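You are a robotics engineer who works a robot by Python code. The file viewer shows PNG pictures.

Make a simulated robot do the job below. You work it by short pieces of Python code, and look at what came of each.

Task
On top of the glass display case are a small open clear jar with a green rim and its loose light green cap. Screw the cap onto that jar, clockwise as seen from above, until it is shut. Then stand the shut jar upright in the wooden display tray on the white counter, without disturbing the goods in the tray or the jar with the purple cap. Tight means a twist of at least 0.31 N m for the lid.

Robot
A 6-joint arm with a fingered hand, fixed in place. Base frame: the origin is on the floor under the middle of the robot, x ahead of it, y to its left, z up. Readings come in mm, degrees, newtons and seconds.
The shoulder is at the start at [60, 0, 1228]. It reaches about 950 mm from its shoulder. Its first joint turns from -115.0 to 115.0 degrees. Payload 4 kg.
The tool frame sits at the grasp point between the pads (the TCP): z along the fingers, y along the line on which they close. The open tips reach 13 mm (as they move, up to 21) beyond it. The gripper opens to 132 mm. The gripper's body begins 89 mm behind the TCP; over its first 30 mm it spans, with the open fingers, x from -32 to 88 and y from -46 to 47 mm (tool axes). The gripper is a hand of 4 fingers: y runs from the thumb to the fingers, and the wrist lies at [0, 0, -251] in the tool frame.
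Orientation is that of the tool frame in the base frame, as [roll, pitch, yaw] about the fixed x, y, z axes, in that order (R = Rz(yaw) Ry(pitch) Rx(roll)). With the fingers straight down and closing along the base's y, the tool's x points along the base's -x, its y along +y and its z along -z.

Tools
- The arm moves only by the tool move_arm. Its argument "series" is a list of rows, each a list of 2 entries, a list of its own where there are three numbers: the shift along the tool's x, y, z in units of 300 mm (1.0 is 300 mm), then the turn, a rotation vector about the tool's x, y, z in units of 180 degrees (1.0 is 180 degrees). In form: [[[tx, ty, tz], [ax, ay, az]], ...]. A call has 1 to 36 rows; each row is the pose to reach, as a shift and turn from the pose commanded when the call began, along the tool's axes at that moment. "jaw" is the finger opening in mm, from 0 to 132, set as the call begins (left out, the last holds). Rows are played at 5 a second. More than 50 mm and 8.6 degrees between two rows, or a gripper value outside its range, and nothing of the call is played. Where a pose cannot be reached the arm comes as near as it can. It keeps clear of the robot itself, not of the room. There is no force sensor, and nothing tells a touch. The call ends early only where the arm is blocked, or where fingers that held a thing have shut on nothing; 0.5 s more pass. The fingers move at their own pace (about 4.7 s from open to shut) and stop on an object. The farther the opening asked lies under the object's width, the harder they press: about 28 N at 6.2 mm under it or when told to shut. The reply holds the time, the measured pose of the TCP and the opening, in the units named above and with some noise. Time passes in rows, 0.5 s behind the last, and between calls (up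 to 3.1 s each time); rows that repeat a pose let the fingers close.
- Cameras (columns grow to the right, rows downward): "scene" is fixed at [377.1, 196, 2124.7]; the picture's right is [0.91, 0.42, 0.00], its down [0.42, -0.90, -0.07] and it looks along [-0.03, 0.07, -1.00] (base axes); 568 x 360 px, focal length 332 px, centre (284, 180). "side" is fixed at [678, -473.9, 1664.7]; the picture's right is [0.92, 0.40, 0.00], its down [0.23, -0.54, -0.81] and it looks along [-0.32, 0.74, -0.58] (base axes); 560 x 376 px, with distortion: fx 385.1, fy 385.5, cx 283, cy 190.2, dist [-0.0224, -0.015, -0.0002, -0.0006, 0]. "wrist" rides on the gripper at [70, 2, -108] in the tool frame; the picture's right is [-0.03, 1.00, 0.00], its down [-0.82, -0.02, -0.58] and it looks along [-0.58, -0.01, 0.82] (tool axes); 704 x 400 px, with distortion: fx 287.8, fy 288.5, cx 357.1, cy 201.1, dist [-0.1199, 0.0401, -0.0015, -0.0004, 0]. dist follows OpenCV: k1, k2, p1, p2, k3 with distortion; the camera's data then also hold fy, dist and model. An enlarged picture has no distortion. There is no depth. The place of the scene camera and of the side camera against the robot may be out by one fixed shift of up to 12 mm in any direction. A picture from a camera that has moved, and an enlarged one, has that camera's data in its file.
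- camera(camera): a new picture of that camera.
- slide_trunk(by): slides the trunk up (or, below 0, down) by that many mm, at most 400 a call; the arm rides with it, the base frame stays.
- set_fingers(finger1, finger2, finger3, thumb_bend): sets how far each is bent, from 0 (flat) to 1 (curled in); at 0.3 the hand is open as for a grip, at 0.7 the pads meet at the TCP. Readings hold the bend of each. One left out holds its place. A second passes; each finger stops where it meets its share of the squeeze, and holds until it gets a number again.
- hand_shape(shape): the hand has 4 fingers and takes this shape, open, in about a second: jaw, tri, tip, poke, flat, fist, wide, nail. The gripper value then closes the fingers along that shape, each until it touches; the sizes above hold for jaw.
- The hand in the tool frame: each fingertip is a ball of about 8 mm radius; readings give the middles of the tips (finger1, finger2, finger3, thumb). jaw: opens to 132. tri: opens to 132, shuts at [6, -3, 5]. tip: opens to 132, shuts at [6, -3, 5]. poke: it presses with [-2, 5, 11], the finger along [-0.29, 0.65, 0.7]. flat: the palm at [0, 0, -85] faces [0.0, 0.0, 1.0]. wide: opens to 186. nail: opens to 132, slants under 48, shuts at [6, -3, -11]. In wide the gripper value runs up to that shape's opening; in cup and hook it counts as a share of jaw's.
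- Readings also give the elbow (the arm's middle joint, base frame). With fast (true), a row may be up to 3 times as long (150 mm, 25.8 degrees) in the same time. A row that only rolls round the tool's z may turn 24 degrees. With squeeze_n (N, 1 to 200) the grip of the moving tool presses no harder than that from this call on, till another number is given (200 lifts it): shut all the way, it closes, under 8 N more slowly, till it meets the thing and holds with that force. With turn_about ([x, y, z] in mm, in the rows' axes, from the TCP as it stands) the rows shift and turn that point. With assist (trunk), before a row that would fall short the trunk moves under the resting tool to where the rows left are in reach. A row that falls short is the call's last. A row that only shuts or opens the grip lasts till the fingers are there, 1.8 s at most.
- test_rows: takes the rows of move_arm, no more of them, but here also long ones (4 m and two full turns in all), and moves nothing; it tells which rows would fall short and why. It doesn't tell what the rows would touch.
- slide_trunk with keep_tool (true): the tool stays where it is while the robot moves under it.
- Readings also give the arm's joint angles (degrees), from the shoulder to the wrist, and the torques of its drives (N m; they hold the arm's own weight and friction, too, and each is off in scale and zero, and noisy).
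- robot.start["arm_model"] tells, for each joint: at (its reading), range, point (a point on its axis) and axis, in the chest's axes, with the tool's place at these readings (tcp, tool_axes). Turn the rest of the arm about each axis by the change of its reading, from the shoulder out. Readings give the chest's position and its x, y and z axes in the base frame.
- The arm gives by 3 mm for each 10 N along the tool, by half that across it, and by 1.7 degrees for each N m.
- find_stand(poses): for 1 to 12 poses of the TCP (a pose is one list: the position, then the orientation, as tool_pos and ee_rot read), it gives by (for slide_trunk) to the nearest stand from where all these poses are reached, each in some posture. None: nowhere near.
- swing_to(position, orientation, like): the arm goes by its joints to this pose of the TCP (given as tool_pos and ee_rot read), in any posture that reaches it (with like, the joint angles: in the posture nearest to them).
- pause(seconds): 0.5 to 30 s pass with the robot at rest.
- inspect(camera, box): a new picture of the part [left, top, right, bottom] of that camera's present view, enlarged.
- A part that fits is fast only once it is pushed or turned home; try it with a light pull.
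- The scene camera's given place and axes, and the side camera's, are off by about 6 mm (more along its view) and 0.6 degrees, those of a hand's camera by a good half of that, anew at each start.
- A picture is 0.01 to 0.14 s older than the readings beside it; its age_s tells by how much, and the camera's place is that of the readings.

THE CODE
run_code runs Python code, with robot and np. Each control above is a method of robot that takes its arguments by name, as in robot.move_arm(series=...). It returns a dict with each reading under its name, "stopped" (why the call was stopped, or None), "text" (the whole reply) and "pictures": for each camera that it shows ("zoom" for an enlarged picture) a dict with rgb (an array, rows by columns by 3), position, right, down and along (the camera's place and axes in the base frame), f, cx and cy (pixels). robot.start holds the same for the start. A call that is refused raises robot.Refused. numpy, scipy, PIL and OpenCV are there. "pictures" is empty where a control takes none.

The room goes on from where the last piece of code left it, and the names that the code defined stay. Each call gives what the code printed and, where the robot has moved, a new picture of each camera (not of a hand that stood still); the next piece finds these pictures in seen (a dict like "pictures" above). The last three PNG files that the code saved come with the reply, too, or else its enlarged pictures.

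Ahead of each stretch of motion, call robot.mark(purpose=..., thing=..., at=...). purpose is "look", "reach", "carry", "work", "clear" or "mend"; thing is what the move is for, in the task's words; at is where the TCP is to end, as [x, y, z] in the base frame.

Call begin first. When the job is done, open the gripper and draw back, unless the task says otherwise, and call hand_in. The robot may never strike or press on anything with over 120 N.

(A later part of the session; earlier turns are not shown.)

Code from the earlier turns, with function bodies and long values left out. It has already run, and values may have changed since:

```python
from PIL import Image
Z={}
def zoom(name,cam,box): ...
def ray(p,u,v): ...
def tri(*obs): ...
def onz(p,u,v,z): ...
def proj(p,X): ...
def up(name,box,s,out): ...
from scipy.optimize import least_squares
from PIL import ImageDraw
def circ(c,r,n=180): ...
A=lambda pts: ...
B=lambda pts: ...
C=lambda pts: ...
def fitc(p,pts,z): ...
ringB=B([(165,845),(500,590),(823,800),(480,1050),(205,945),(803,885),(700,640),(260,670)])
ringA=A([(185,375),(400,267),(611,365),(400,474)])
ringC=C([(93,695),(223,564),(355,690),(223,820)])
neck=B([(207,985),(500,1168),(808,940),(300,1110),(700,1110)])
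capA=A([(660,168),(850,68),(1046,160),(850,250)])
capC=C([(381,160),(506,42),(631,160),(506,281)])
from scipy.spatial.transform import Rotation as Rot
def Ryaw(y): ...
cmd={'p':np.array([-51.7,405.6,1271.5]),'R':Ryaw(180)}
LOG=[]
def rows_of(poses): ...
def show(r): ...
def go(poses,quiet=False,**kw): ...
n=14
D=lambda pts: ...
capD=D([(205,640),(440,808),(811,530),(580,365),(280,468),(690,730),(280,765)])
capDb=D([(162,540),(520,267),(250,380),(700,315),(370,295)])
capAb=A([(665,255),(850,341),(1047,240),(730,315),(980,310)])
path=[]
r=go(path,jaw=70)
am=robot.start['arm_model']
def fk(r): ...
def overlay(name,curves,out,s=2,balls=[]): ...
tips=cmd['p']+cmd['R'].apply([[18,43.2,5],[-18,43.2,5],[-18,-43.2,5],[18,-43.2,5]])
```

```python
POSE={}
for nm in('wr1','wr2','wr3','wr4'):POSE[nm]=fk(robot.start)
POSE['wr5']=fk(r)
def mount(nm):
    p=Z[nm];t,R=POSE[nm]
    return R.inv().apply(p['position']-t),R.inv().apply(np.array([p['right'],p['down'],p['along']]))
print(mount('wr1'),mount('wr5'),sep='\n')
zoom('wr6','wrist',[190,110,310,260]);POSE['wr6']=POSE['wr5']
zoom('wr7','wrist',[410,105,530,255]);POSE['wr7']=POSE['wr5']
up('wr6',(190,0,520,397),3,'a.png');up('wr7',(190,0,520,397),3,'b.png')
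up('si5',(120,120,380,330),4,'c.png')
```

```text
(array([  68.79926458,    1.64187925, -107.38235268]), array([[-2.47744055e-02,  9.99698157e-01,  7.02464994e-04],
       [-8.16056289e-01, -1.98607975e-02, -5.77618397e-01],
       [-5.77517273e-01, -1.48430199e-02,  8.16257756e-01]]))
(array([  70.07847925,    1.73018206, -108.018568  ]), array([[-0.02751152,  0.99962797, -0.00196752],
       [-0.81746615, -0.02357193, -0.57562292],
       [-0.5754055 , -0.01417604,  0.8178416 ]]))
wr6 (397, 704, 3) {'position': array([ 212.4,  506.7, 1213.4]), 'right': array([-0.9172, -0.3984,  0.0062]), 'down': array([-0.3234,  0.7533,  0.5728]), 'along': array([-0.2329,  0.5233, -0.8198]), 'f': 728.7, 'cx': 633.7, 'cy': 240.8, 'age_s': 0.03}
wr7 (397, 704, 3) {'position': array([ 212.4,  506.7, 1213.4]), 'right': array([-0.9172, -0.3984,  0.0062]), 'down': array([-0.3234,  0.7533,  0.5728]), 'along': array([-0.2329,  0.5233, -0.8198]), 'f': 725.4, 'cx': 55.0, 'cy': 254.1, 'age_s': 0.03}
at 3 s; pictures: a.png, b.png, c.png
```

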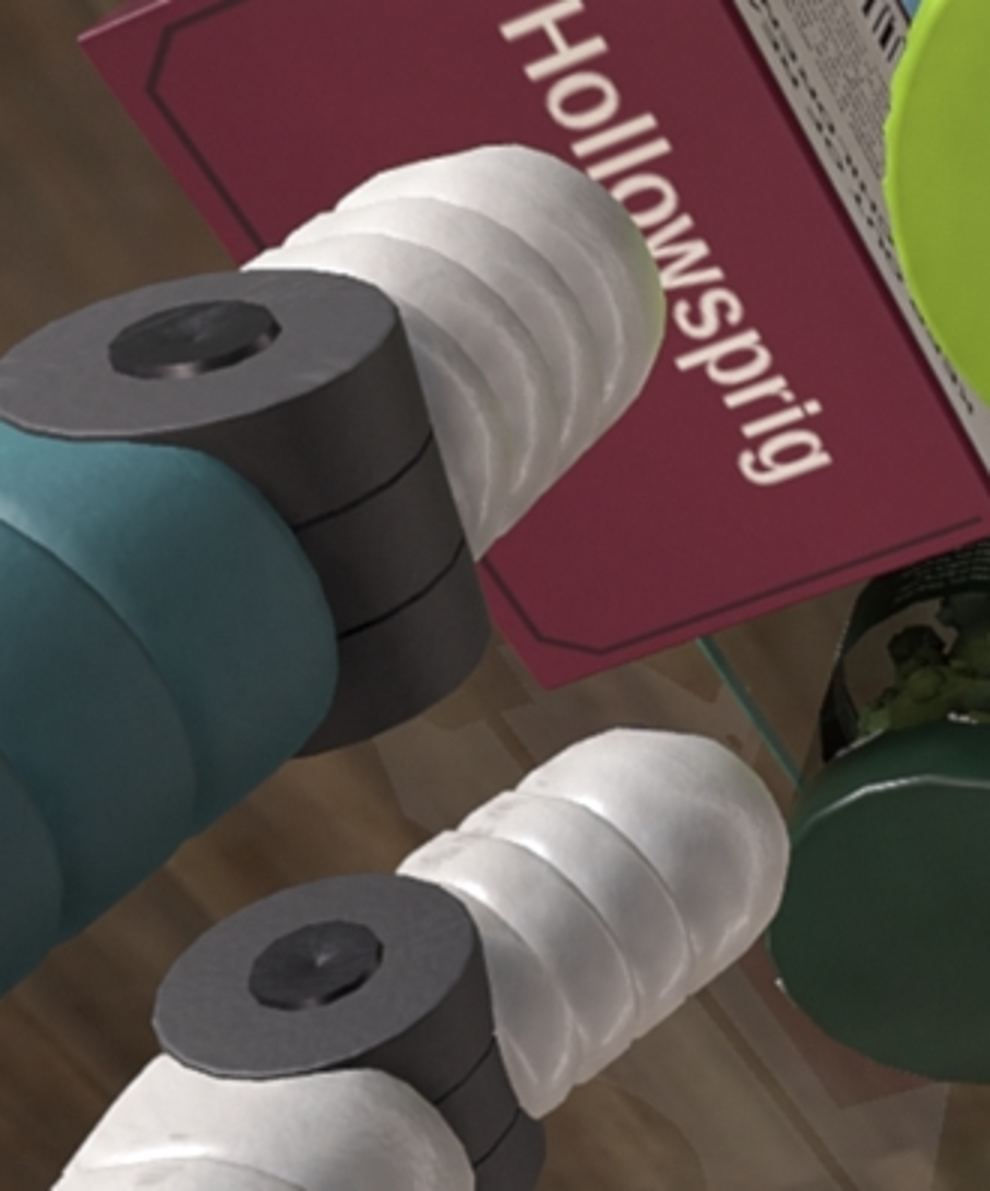

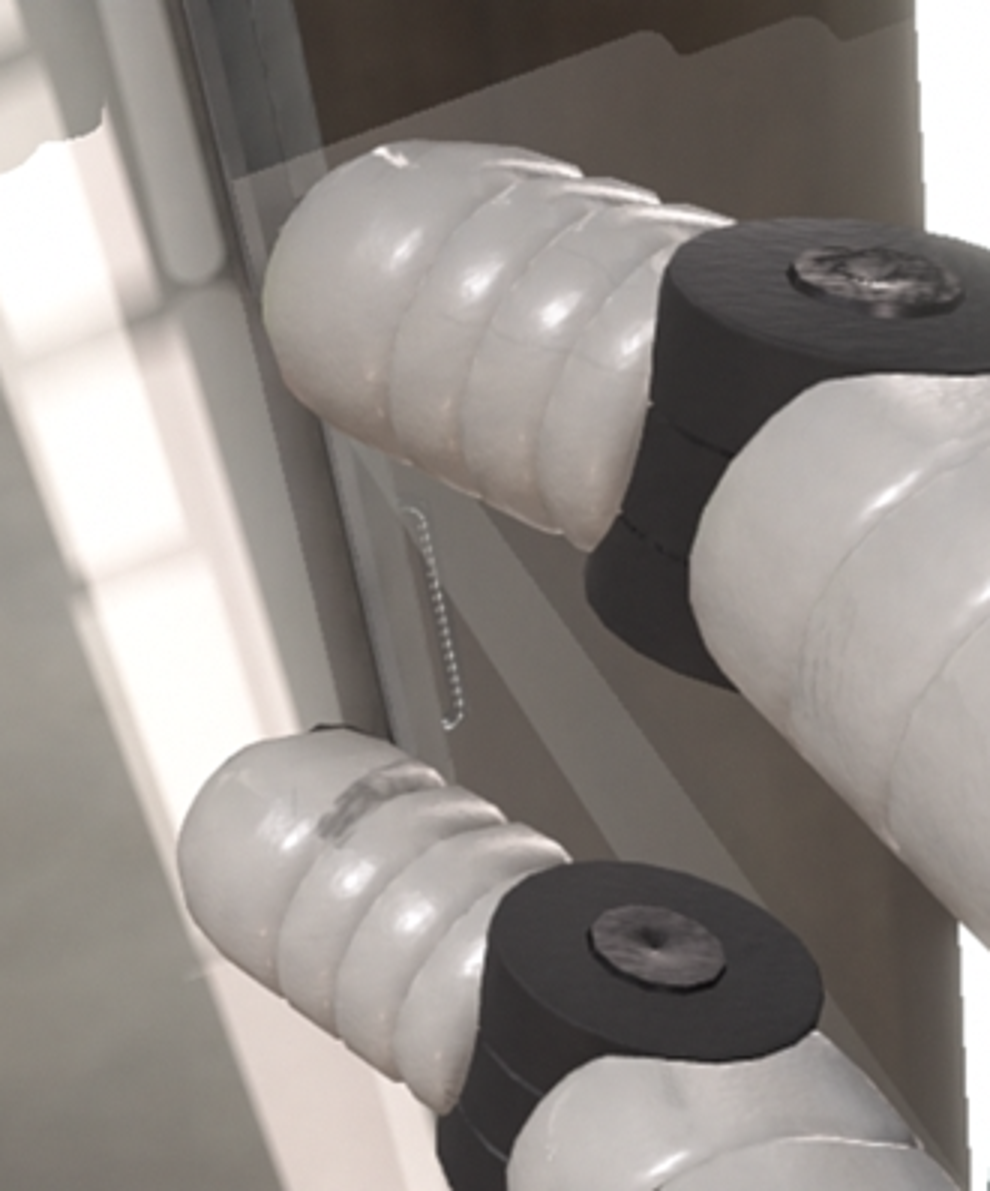

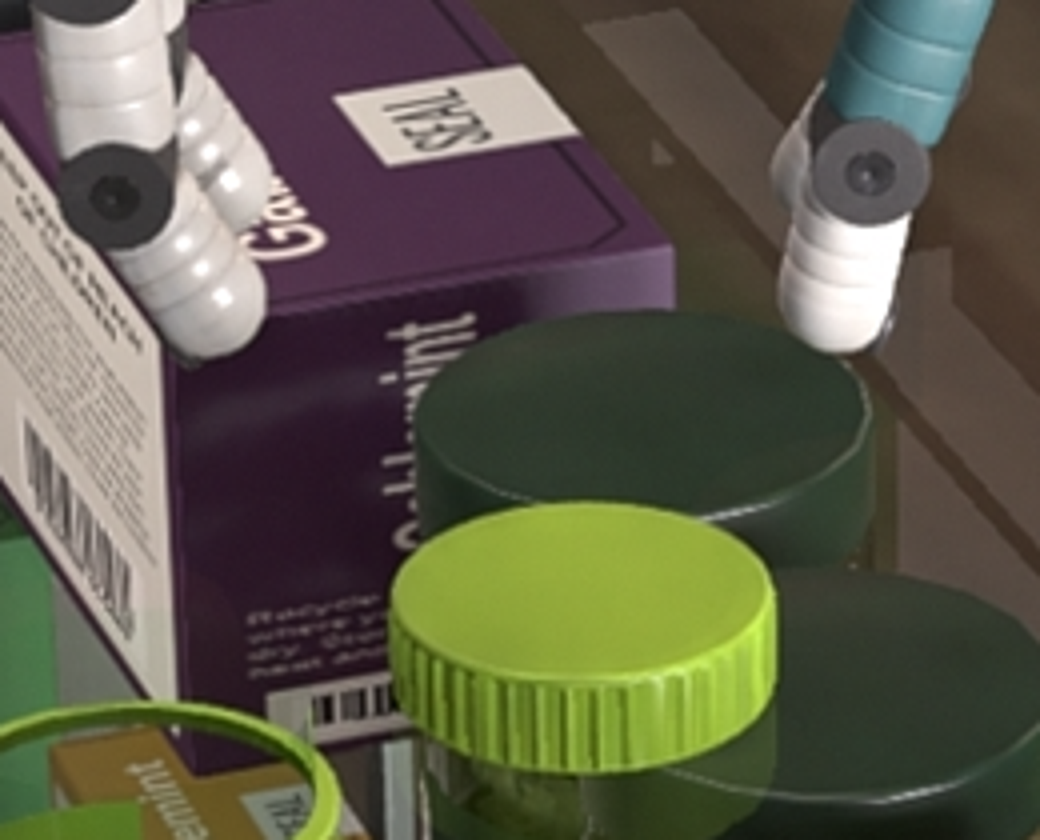

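```python
M0=np.array([69.7,1.8,-107.8])
ax=(mount('wr1')[1]+mount('wr5')[1])/2;U_,_,V_=np.linalg.svd(ax);MA=U_@V_
def T(pts,x0,y0,s): return [(x0+(x+.5)/s-.5,y0+(y+.5)/s-.5) for x,y in pts]
def cam(nm,x):
    p=dict(Z[nm]);k=nm[:2]
    if k=='wr':
        t,R=POSE[nm];p['position']=t+R.apply(M0+x[0:3]@MA);a=R.apply(Rot.from_rotvec(x[3:6],degrees=True).apply(MA))
    else:
        o=6 if k=='si' else 12
        a0=np.array([p['right'],p['down'],p['along']]);p['position']=p['position']+x[o:o+3]@a0+x[18:21];a=Rot.from_rotvec(x[o+3:o+6],degrees=True).apply(a0)
    p['right'],p['down'],p['along']=a;return p
def rays(p,pts):
    pts=np.array(pts,float);d=p['along']+((pts[:,0]-p['cx'])/p['f'])[:,None]*p['right']+((pts[:,1]-p['cy'])/p['f'])[:,None]*p['down']
    return p['position'],d/np.linalg.norm(d,axis=1)[:,None]
def cres(p,pts,c,rad):
    o,d=rays(p,pts);P=o+d*((c[2]-o[2])/d[:,2])[:,None];e=P[:,:2]-c[:2];nr=np.linalg.norm(e,axis=1)
    tang=np.c_[-e[:,1],e[:,0],0*nr]/nr[:,None];nn=np.cross(tang,d);nn/=np.linalg.norm(nn,axis=1)[:,None]
    return (nr-rad)*np.abs((nn[:,:2]*e).sum(1)/nr)
def bres(p,pts,X,rad):
    o,d=rays(p,pts);return np.linalg.norm(np.cross(d,X-o),axis=1)-rad
t5,R5=POSE['wr5'];tp=t5+R5.apply([[18,43.1,5],[-18,43.1,5],[-18,-43.1,5],[18,-43.1,5]])
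BALLS=[('wr6',T([(515,145),(590,183),(645,245),(664,318),(640,385)],190,0,3),tp[3]),
('wr6',T([(620,728),(700,737),(760,785),(789,855),(768,925)],190,0,3),tp[2]),
('wr7',T([(385,143),(310,188),(272,250),(263,310),(290,388)],190,0,3),tp[0]),
('wr7',T([(250,745),(200,790),(178,860),(198,928)],190,0,3),tp[1]),
('si5',T([(267,295),(252,338),(210,357),(170,343)],120,120,4),tp[0]),
('si5',T([(779,295),(797,337),(838,353),(878,330),(890,295)],120,120,4),tp[3]),
('sc5',T([(424,388),(415,408),(395,416)],0,0,2),tp[0]),
('sc5',T([(695,390),(703,409),(722,417),(741,409)],0,0,2),tp[3])]
cap5=T([(430,300),(634,489),(836,290),(635,95),(500,443),(780,428),(482,160),(785,160)],0,0,2)
cap5b=T([(630,67),(545,86),(735,92)],0,0,2)
CIRC=[('wr5',cap5,'cap'),('wr4',capD,'cap'),('si3',capA,'cap'),('sc1',capC,'cap'),('wr5',cap5b,'capb'),('wr4',capDb,'capb'),('si3',capAb,'capb'),
('wr3',ringB,'ring'),('si3',ringA,'ring'),('sc1',ringC,'ring'),('wr3',neck,'neck')]
PTS=[[('sc2',164,107),('si2',138,150),('wr2',178,170)],[('sc2',245,329),('si2',273,350)],[('sc2',402,270),('si2',466,274)]]
def objs(x):
    return {'cap':(x[21:24],x[24]),'capb':(x[21:24]-[0,0,x[25]],x[24]+.4),'ring':(x[26:29],x[29]),'neck':(x[26:29]+[0,0,x[30]],x[31])}
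sig=np.array([2,2,3.5,.35,.35,.35]+[3.5,3.5,6,.5,.5,.5]*2+[6,6,6])
def res(x):
    O=objs(x);out=[x[:21]/sig]
    for nm,pts,X in BALLS: out.append(bres(cam(nm,x),pts,X,x[32])/.5)
    for nm,pts,k in CIRC: out.append(cres(cam(nm,x),pts,*O[k])/.5)
    for ob in PTS:
        A_=np.zeros((3,3));b=np.zeros(3);rs=[]
        for nm,u,v in ob:
            o,d=rays(cam(nm,x),[(u,v)]);M=np.eye(3)-np.outer(d[0],d[0]);A_+=M;b+=M@o;rs.append((o,M))
        X=np.linalg.solve(A_,b);out+= [M@(o-X)/3 for o,M in rs]
    return np.concatenate(out)
x0=np.r_[np.zeros(21),190,572,1047,27,14,192,433,1085,27,14,24,7.5]
def solve():
    global X_
    s=least_squares(res,x0);X_=s.x;sd=np.sqrt(np.diag(np.linalg.inv(s.jac.T@s.jac)))
    np.set_printoptions(suppress=True,precision=2,linewidth=150)
    print('wrist',X_[:6],'side',X_[6:12],'scene',X_[12:18],'shift',X_[18:21]);print(X_[21:]);print(sd[21:]);print('rms',np.sqrt((s.fun**2).mean()),np.abs(s.fun).max())
solve()
```

```text
wrist [-0.66 -0.09  8.43 -0.26 -0.06  0.27] side [ 2.03 -0.38 -3.69 -0.02  0.01 -0.17] scene [-0.61 -0.39  1.87  0.07 -0.18 -0.18] shift [4.22 0.63 1.28]
[ 190.72  573.29 1044.27   27.04   13.32  191.84  433.13 1083.41   27.09   14.61   24.06    7.95]
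[0.23 0.3  0.59 0.13 0.4  0.46 0.35 0.63 0.15 0.66 0.38 0.16]
rms 0.5699928204085545 2.409796209293155
at 3 s; pictures: none, as the robot has not moved
```

```python
robot.mark(purpose='reach',thing='light green cap',at=[190.7,573,1046])
R=Ryaw(295)
r=go([([188,572,1088],R),([190.3,572.8,1068],R),([190.7,573,1054],R),([190.7,573,1048],R),([190.7,573,1046],R)],jaw=58)
print(fk(r)[0],fk(r)[1].as_euler('xyz',degrees=True))
zoom('wr8','wrist',[215,110,505,280]);POSE['wr8']=fk(r)
zoom('si8','side',[228,110,321,173])
def ov(nm,curves,out,s=2,balls=[]):
    Z['tmp']=cam(nm,X_);overlay('tmp',curves,out,s,balls)
O=objs(X_);t,Rr=fk(r);tips=t+Rr.apply(r['fingertips'])
ov('wr8',[circ(*O['cap'])],'a.png',2,tips);ov('si8',[circ(*O[k]) for k in O],'b.png',2,tips)
```

```text
cmd [ 190.7  573.  1046. ] [180.   0. -65.]
  t 4.5
  stopped None
  tool_pos [190.7, 572.2, 1044.4]
  ee_rot [179.8, -0.2, -65.2]
  grip_width 57.6
  fingertips [[18.0, 36.6, 4.5], [-18.5, 36.7, 5.0], [-17.0, -36.1, 4.9], [17.5, -37.0, 5.8]]
  joint angles [-77.2, 50.8, 0.0, 75.9, 0.0, 53.6, -127.7]
  joint torques [-0.02, -21.11, 0.72, -5.35, -0.03, -0.05, 0.05]
  chest position [0.6, 1.4, 1228.2]
[ 190.14  572.63 1044.96] [179.82  -0.24 -65.09]
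wr8 (397, 704, 3) {'position': array([ 218.8,  509.2, 1153. ]), 'right': array([-0.92, -0.4 ,  0.  ]), 'down': array([-0.32,  0.75,  0.57]), 'along': array([-0.23,  0.53, -0.82]), 'f': 646.2, 'cx': 344.5, 'cy': 212.2, 'age_s': 0.051}
si8 (375, 560, 3) {'position': array([ 678. , -473.9, 1664.7]), 'right': array([0.92, 0.4 , 0.  ]), 'down': array([ 0.23, -0.54, -0.81]), 'along': array([-0.32,  0.74, -0.58]), 'f': 2291.9, 'cx': 330.5, 'cy': 477.5, 'age_s': 0.033}
at 5 s; pictures: scene, wrist, side, si8.png, a.png, b.png
```

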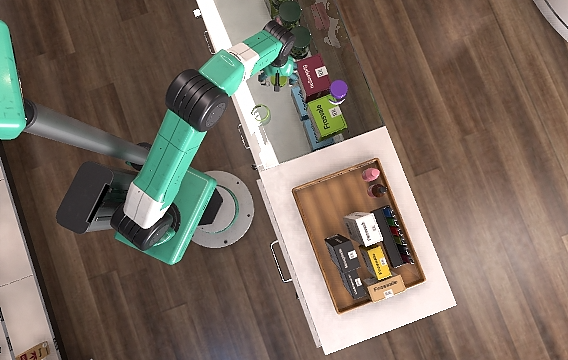

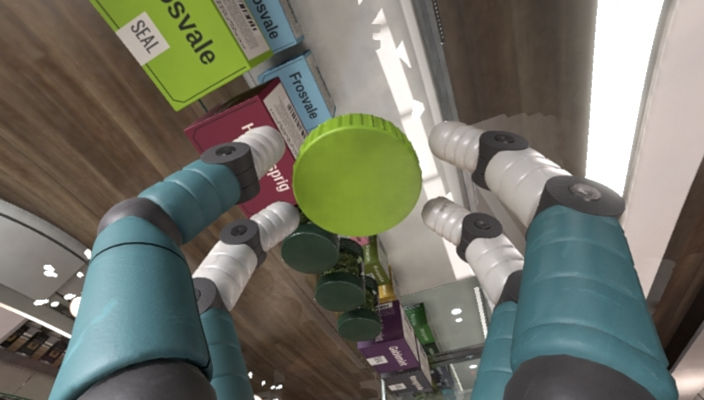

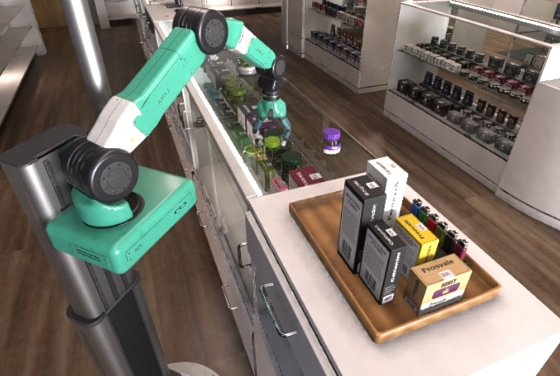

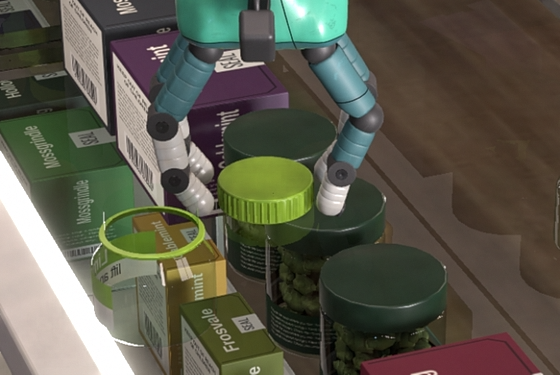

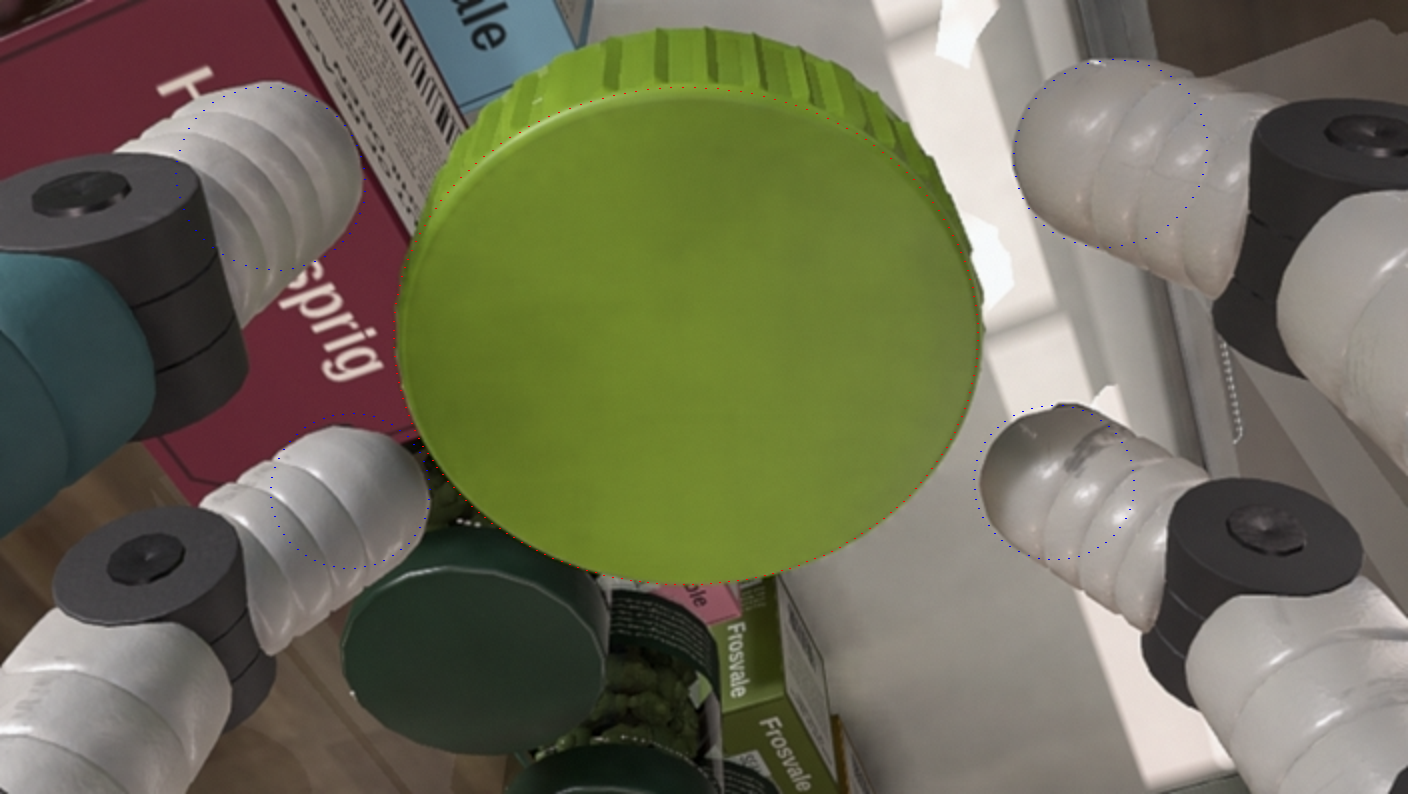

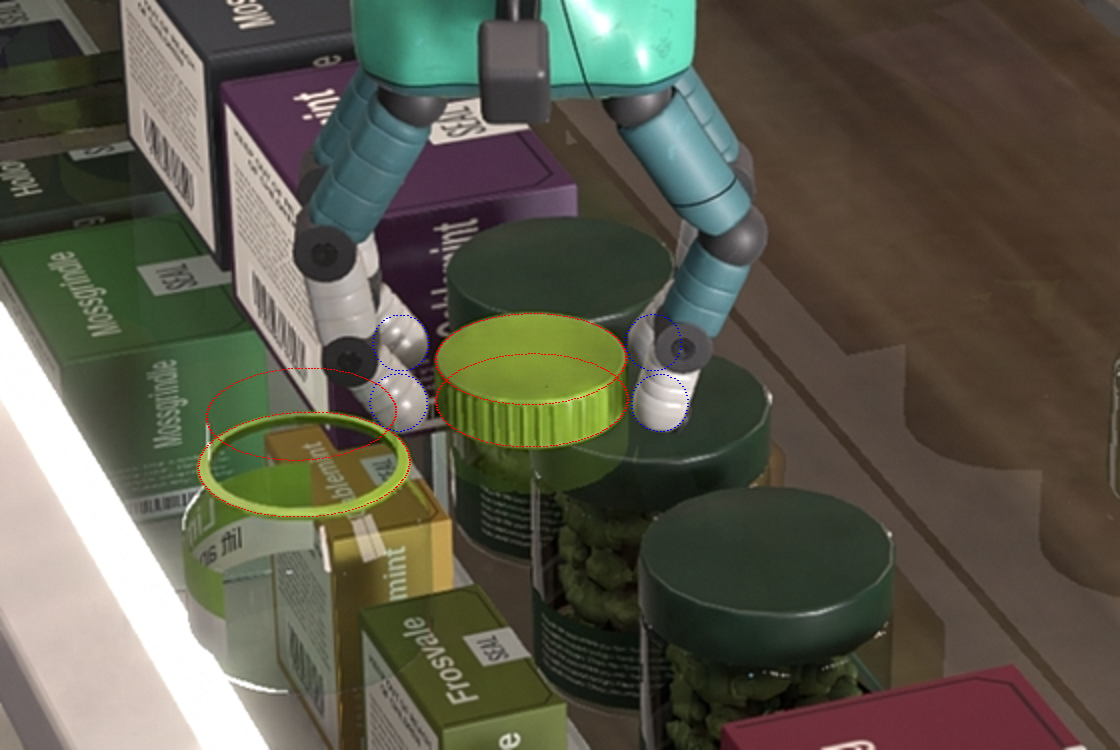

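```python
r=go([(cmd['p'],cmd['R'])],jaw=0)
print(r['text'])
def look(tag,r,wbox=[215,110,505,280],sbox=[215,112,308,175]):
    for nm,c,b in(('wr'+tag,'wrist',wbox),('si'+tag,'side',sbox)):
        Z[nm]=robot.inspect(camera=c,box=b)['pictures']['zoom']
    POSE['wr'+tag]=fk(r);print('fk',fk(r)[0],fk(r)[1].as_euler('xyz',degrees=True))
look('9',r)
t,Rr=fk(r);tips=t+Rr.apply(r['fingertips'])
ov('wr9',[circ(*O['cap'])],'a.png',2,tips);ov('si9',[circ(*O[k]) for k in O],'b.png',2,tips)
```

```text
cmd [ 190.7  573.  1046. ] [180.   0. -65.]
  t 6.1
  stopped None
  tool_pos [190.5, 572.2, 1044.4]
  ee_rot [179.8, -0.2, -65.2]
  grip_width 36.9
  fingertips [[17.6, 25.0, 3.0], [-18.5, 26.2, 4.1], [-18.5, -25.1, 3.6], [19.3, -24.3, 3.8]]
  joint angles [-77.2, 50.8, 0.0, 75.9, 0.0, 53.6, -127.7]
  joint torques [-0.15, -21.15, 0.74, -5.77, -0.03, 0.08, -0.02]
  chest position [0.6, 1.4, 1228.2]
t: 6.1
tool_pos: [190.5, 572.2, 1044.4]
ee_rot: [179.8, -0.2, -65.2]
grip_width: 36.9
shape: jaw
bend: [0.6, 0.6, 0.6, 0.59]
fingertips: [[17.6, 25.0, 3.0], [-18.5, 26.2, 4.1], [-18.5, -25.1, 3.6], [19.3, -24.3, 3.8]]
joint angles: [-77.2, 50.8, 0.0, 75.9, 0.0, 53.6, -127.7]
joint torques: [-0.15, -21.15, 0.74, -5.77, -0.03, 0.08, -0.02]
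elbow: [132.2, 319.3, 1442.3]
joints allow a turn about the tool's z of: [300.0, -40.0]
trunk travel left (down, up): [-935.0, 55.0]
chest position: [0.6, 1.4, 1228.2]
chest axes: [[1.0, 0.0, 0.0], [0.0, 1.0, 0.0], [0.0, 0.0, 1.0]]
fk [ 190.14  572.63 1044.96] [179.82  -0.24 -65.09]
at 6 s; pictures: scene, wrist, side, a.png, b.png
```

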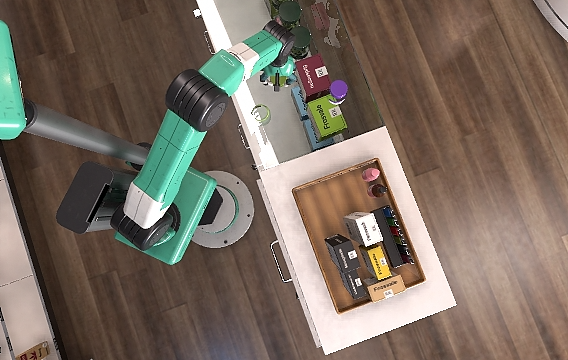

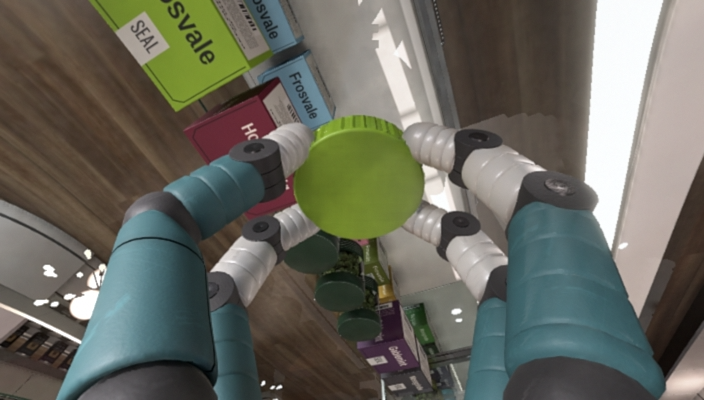

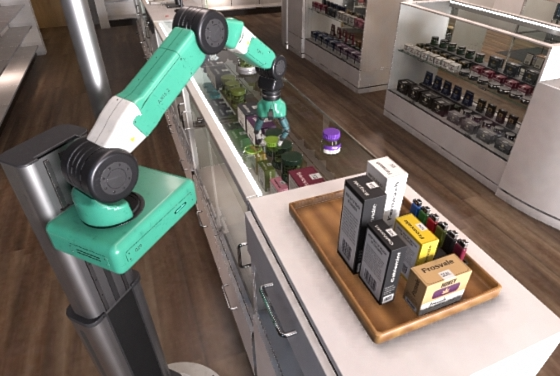

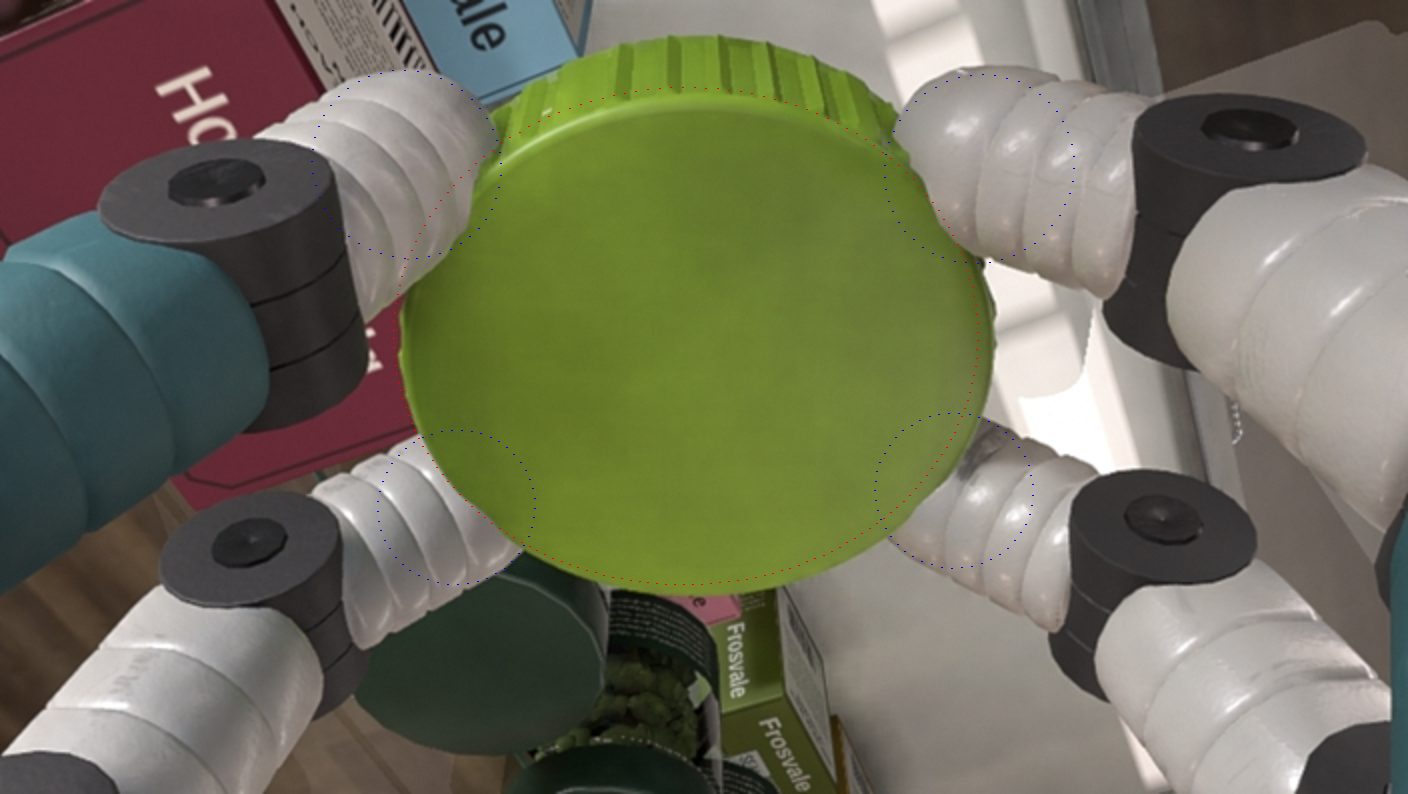

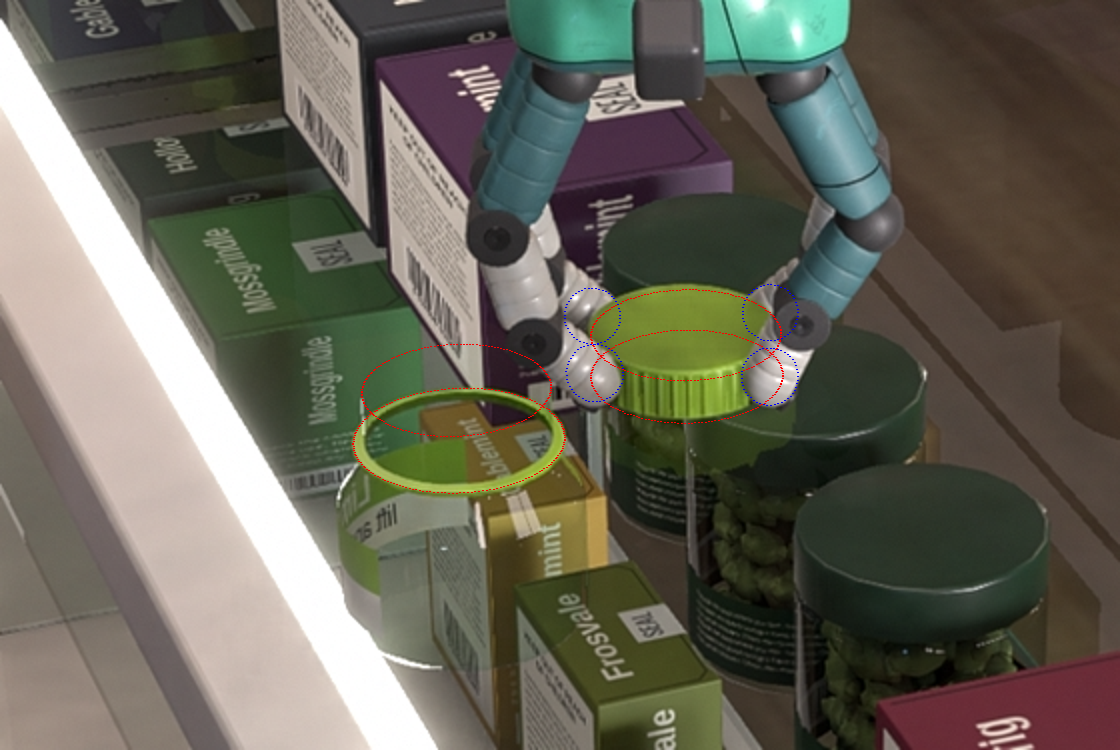

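```python
robot.mark(purpose='carry',thing='light green cap',at=[192,433.4,1105])
P=[[190.7,573,1056],[190.7,570,1078],[191,558,1104],[191,535,1124],[191.5,502,1135],[192,468,1137],[192,443,1134],[192,433.4,1130]]
Y=[295,297,302,308,315,322,327,329]
r=go([(p,Ryaw(y)) for p,y in zip(P,Y)])
look('10',r,wbox=[215,65,505,245],sbox=[205,120,298,183])
t,Rr=fk(r);tips=t+Rr.apply(r['fingertips'])
cv=[circ(*O['ring']),circ(*O['neck']),circ(t+[0,0,.8],27)]
ov('wr10',cv,'a.png',2,tips);ov('si10',cv,'b.png',2,tips)
```

```text
cmd [ 192.   433.4 1130. ] [-180.    0.  -31.]
  t 8.1
  stopped None
  tool_pos [192.9, 434.3, 1129.0]
  ee_rot [179.9, -0.1, -30.9]
  grip_width 36.9
  fingertips [[17.6, 25.0, 3.0], [-18.5, 26.2, 4.1], [-18.5, -25.1, 3.6], [19.3, -24.3, 3.8]]
  joint angles [-73.1, 27.0, 0.0, 106.1, -0.1, 47.0, -165.8]
  joint torques [0.25, -14.69, 0.91, -5.64, -0.05, 0.09, 0.07]
  chest position [0.7, 1.3, 1228.2]
fk [ 192.44  434.62 1129.48] [179.92  -0.1  -31.03]
at 8 s; pictures: scene, wrist, side, a.png, b.png
```

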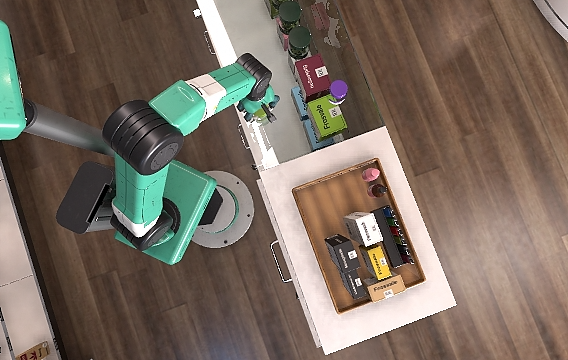

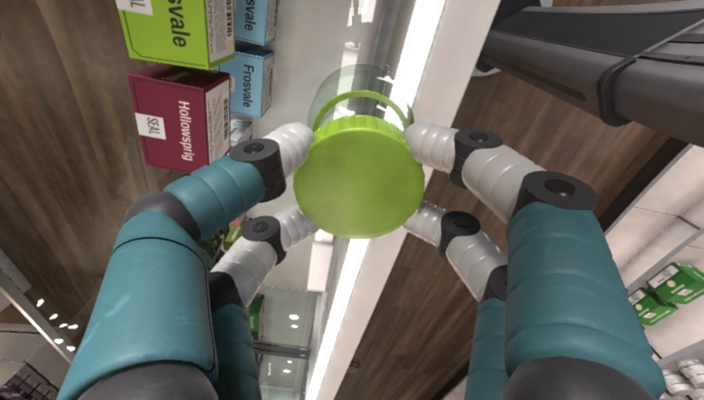

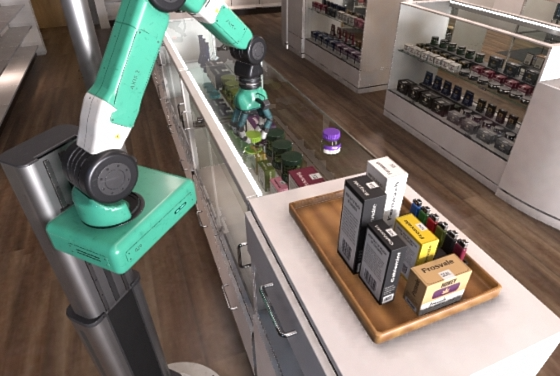

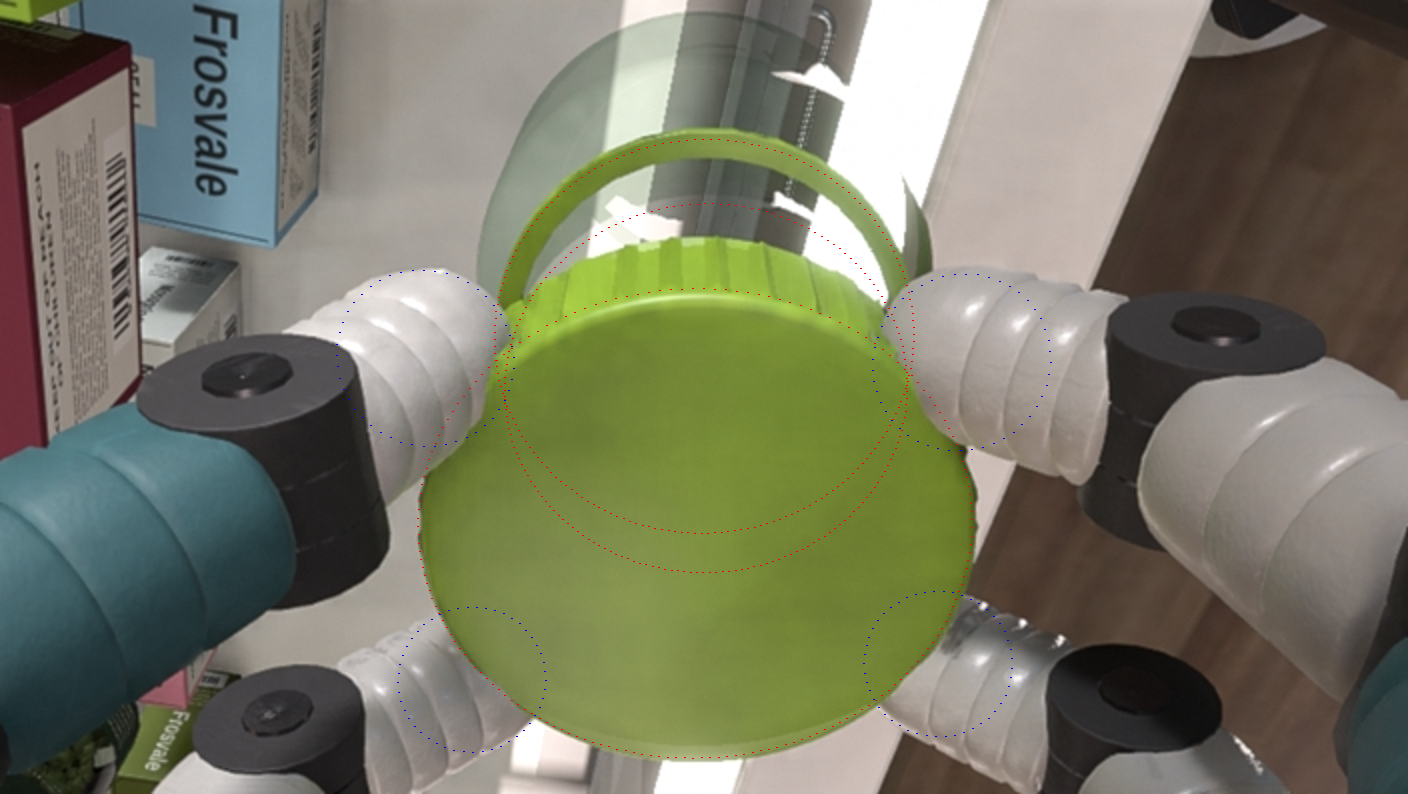

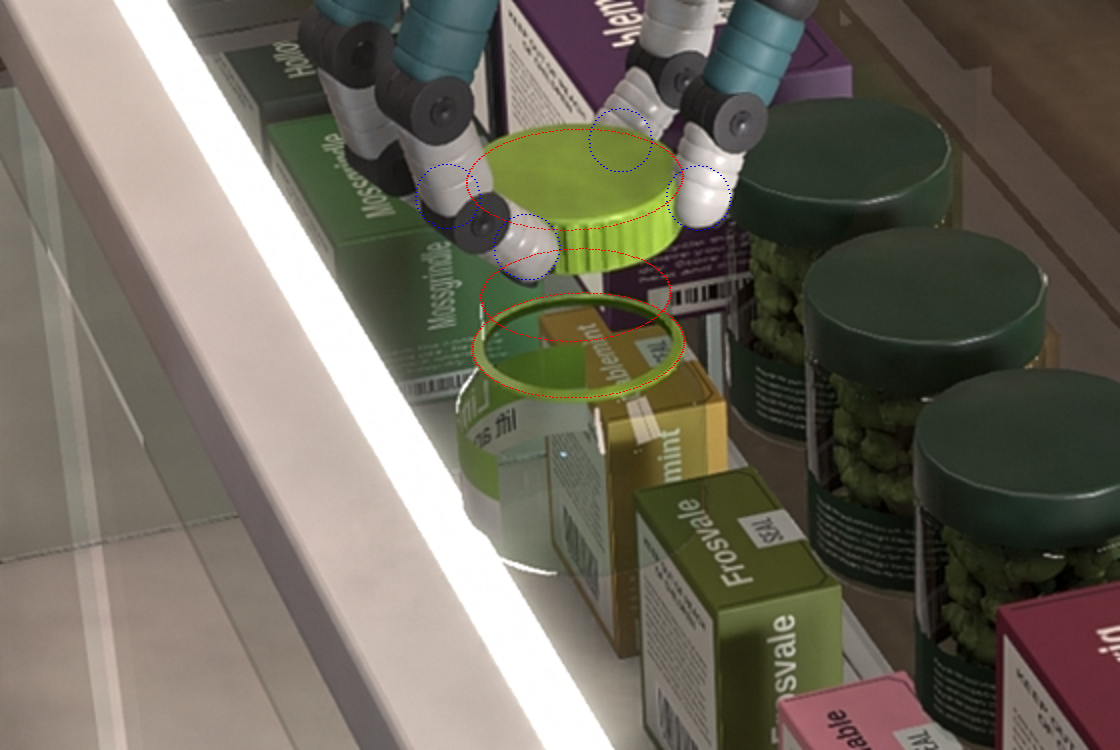

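```python
J=np.array([192.4,432.6]);R=Ryaw(329)
robot.mark(purpose='carry',thing='light green cap',at=[*J,1100])
r=go([([*J,z],R) for z in(1121,1114,1109,1105,1102,1100)])
def chk(tag,r):
    look(tag,r,wbox=[215,65,505,245],sbox=[205,120,298,183])
    t,Rr=fk(r);tips=t+Rr.apply(r['fingertips'])
    cv=[circ(*O['ring']),circ(t+[0,0,.8],27)]
    ov('wr'+tag,cv,'a.png',2);ov('si'+tag,cv,'b.png',2,tips)
chk('11',r)
```

```text
cmd [ 192.4  432.6 1100. ] [-180.    0.  -31.]
  t 9.8
  stopped None
  tool_pos [194.0, 433.8, 1102.3]
  ee_rot [179.9, 0.0, -31.0]
  grip_width 36.8
  fingertips [[17.6, 25.0, 3.0], [-18.5, 26.2, 4.1], [-18.5, -25.1, 3.6], [18.8, -24.7, 3.9]]
  joint angles [-72.9, 29.4, 0.0, 108.2, -0.1, 42.4, -166.0]
  joint torques [-0.27, -13.96, 0.65, -3.79, 0.03, -0.08, -0.07]
  chest position [0.4, 1.2, 1228.3]
fk [ 193.75  433.58 1101.84] [-179.98   -0.07  -31.02]
at 10 s; pictures: scene, wrist, side, a.png, b.png
```

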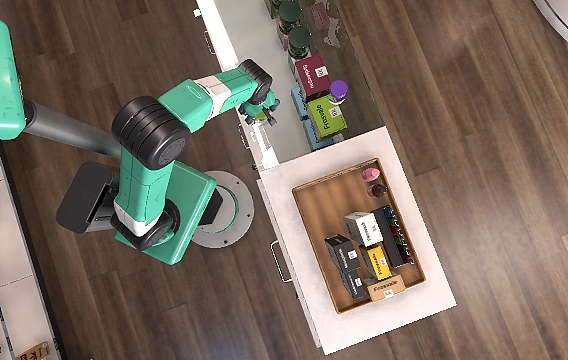

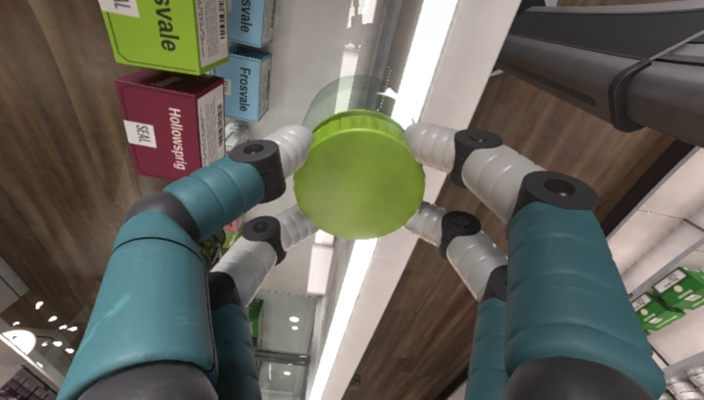

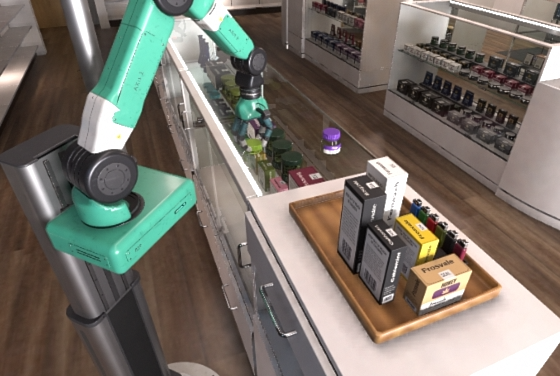

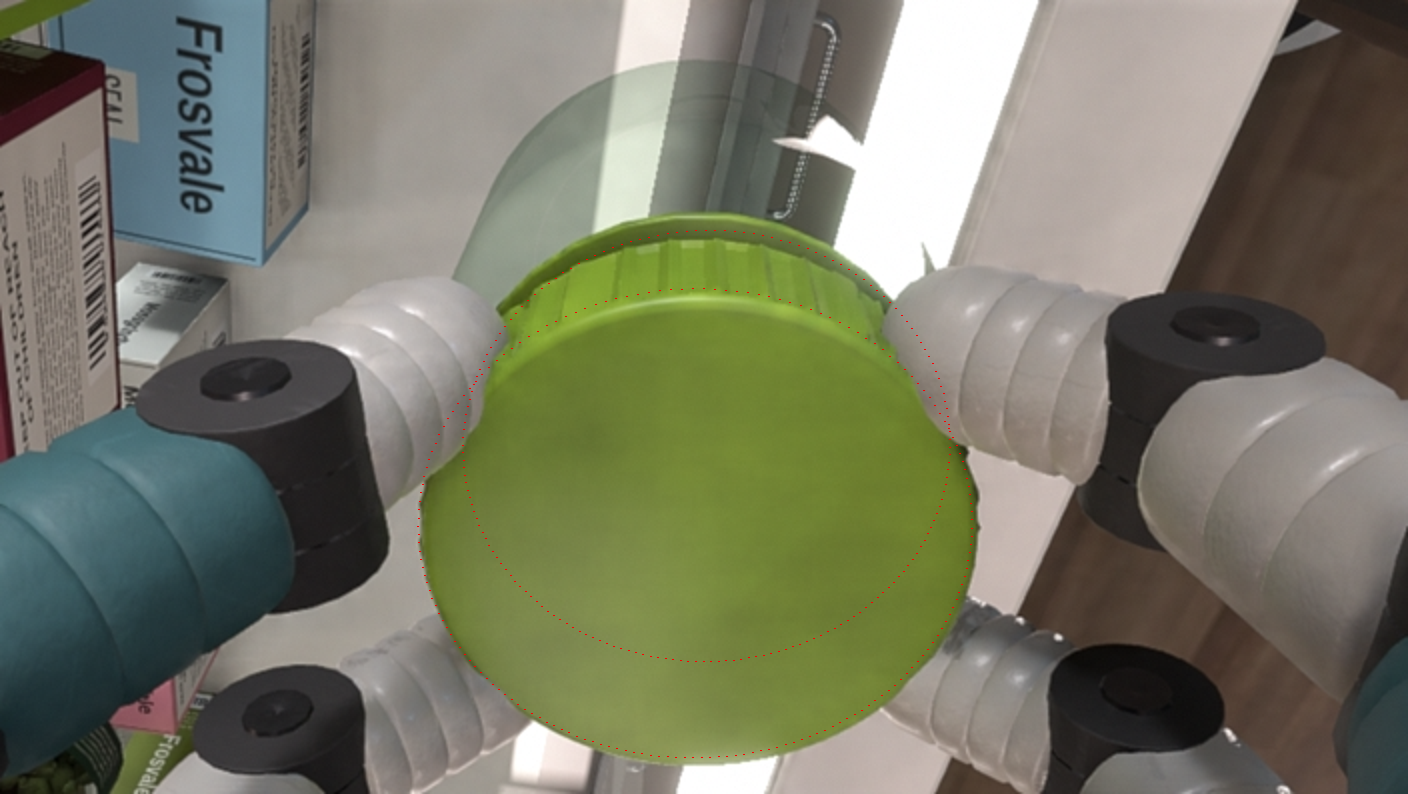

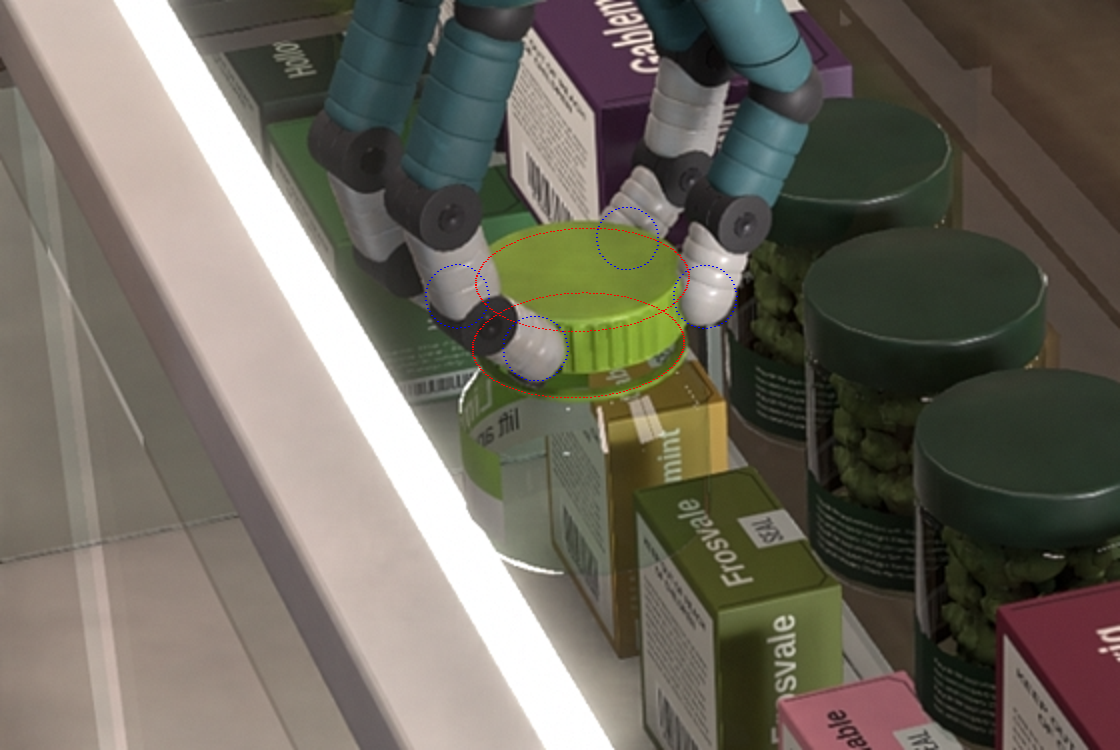

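```python
robot.mark(purpose='work',thing='light green cap',at=[*J,1097])
yaw=329
def turn(d,z,n,**kw):
    global yaw
    z0=cmd['p'][2]
    r=go([([*J,z0+(z-z0)*i/n],Ryaw(yaw-d*i/n)) for i in range(1,n+1)],**kw);yaw-=d;return r
r=turn(104,1097,13)
chk('12',r)
```

```text
cmd [ 192.4  432.6 1097. ] [-180.    0. -135.]
  t 13.0
  stopped None
  tool_pos [192.5, 432.6, 1100.8]
  ee_rot [180.0, 0.2, -134.7]
  grip_width 37.0
  fingertips [[17.6, 25.0, 3.0], [-18.5, 26.2, 4.1], [-18.5, -25.1, 3.6], [18.8, -24.7, 3.9]]
  joint angles [-73.0, 29.2, 0.0, 108.8, 0.0, 41.7, -62.2]
  joint torques [-0.17, -11.38, 0.61, -3.3, 0.12, 0.05, 0.07]
  chest position [-0.1, -0.4, 1229.0]
fk [ 192.33  432.76 1101.72] [ 179.87    0.27 -134.79]
at 13 s; pictures: scene, wrist, side, a.png, b.png
```

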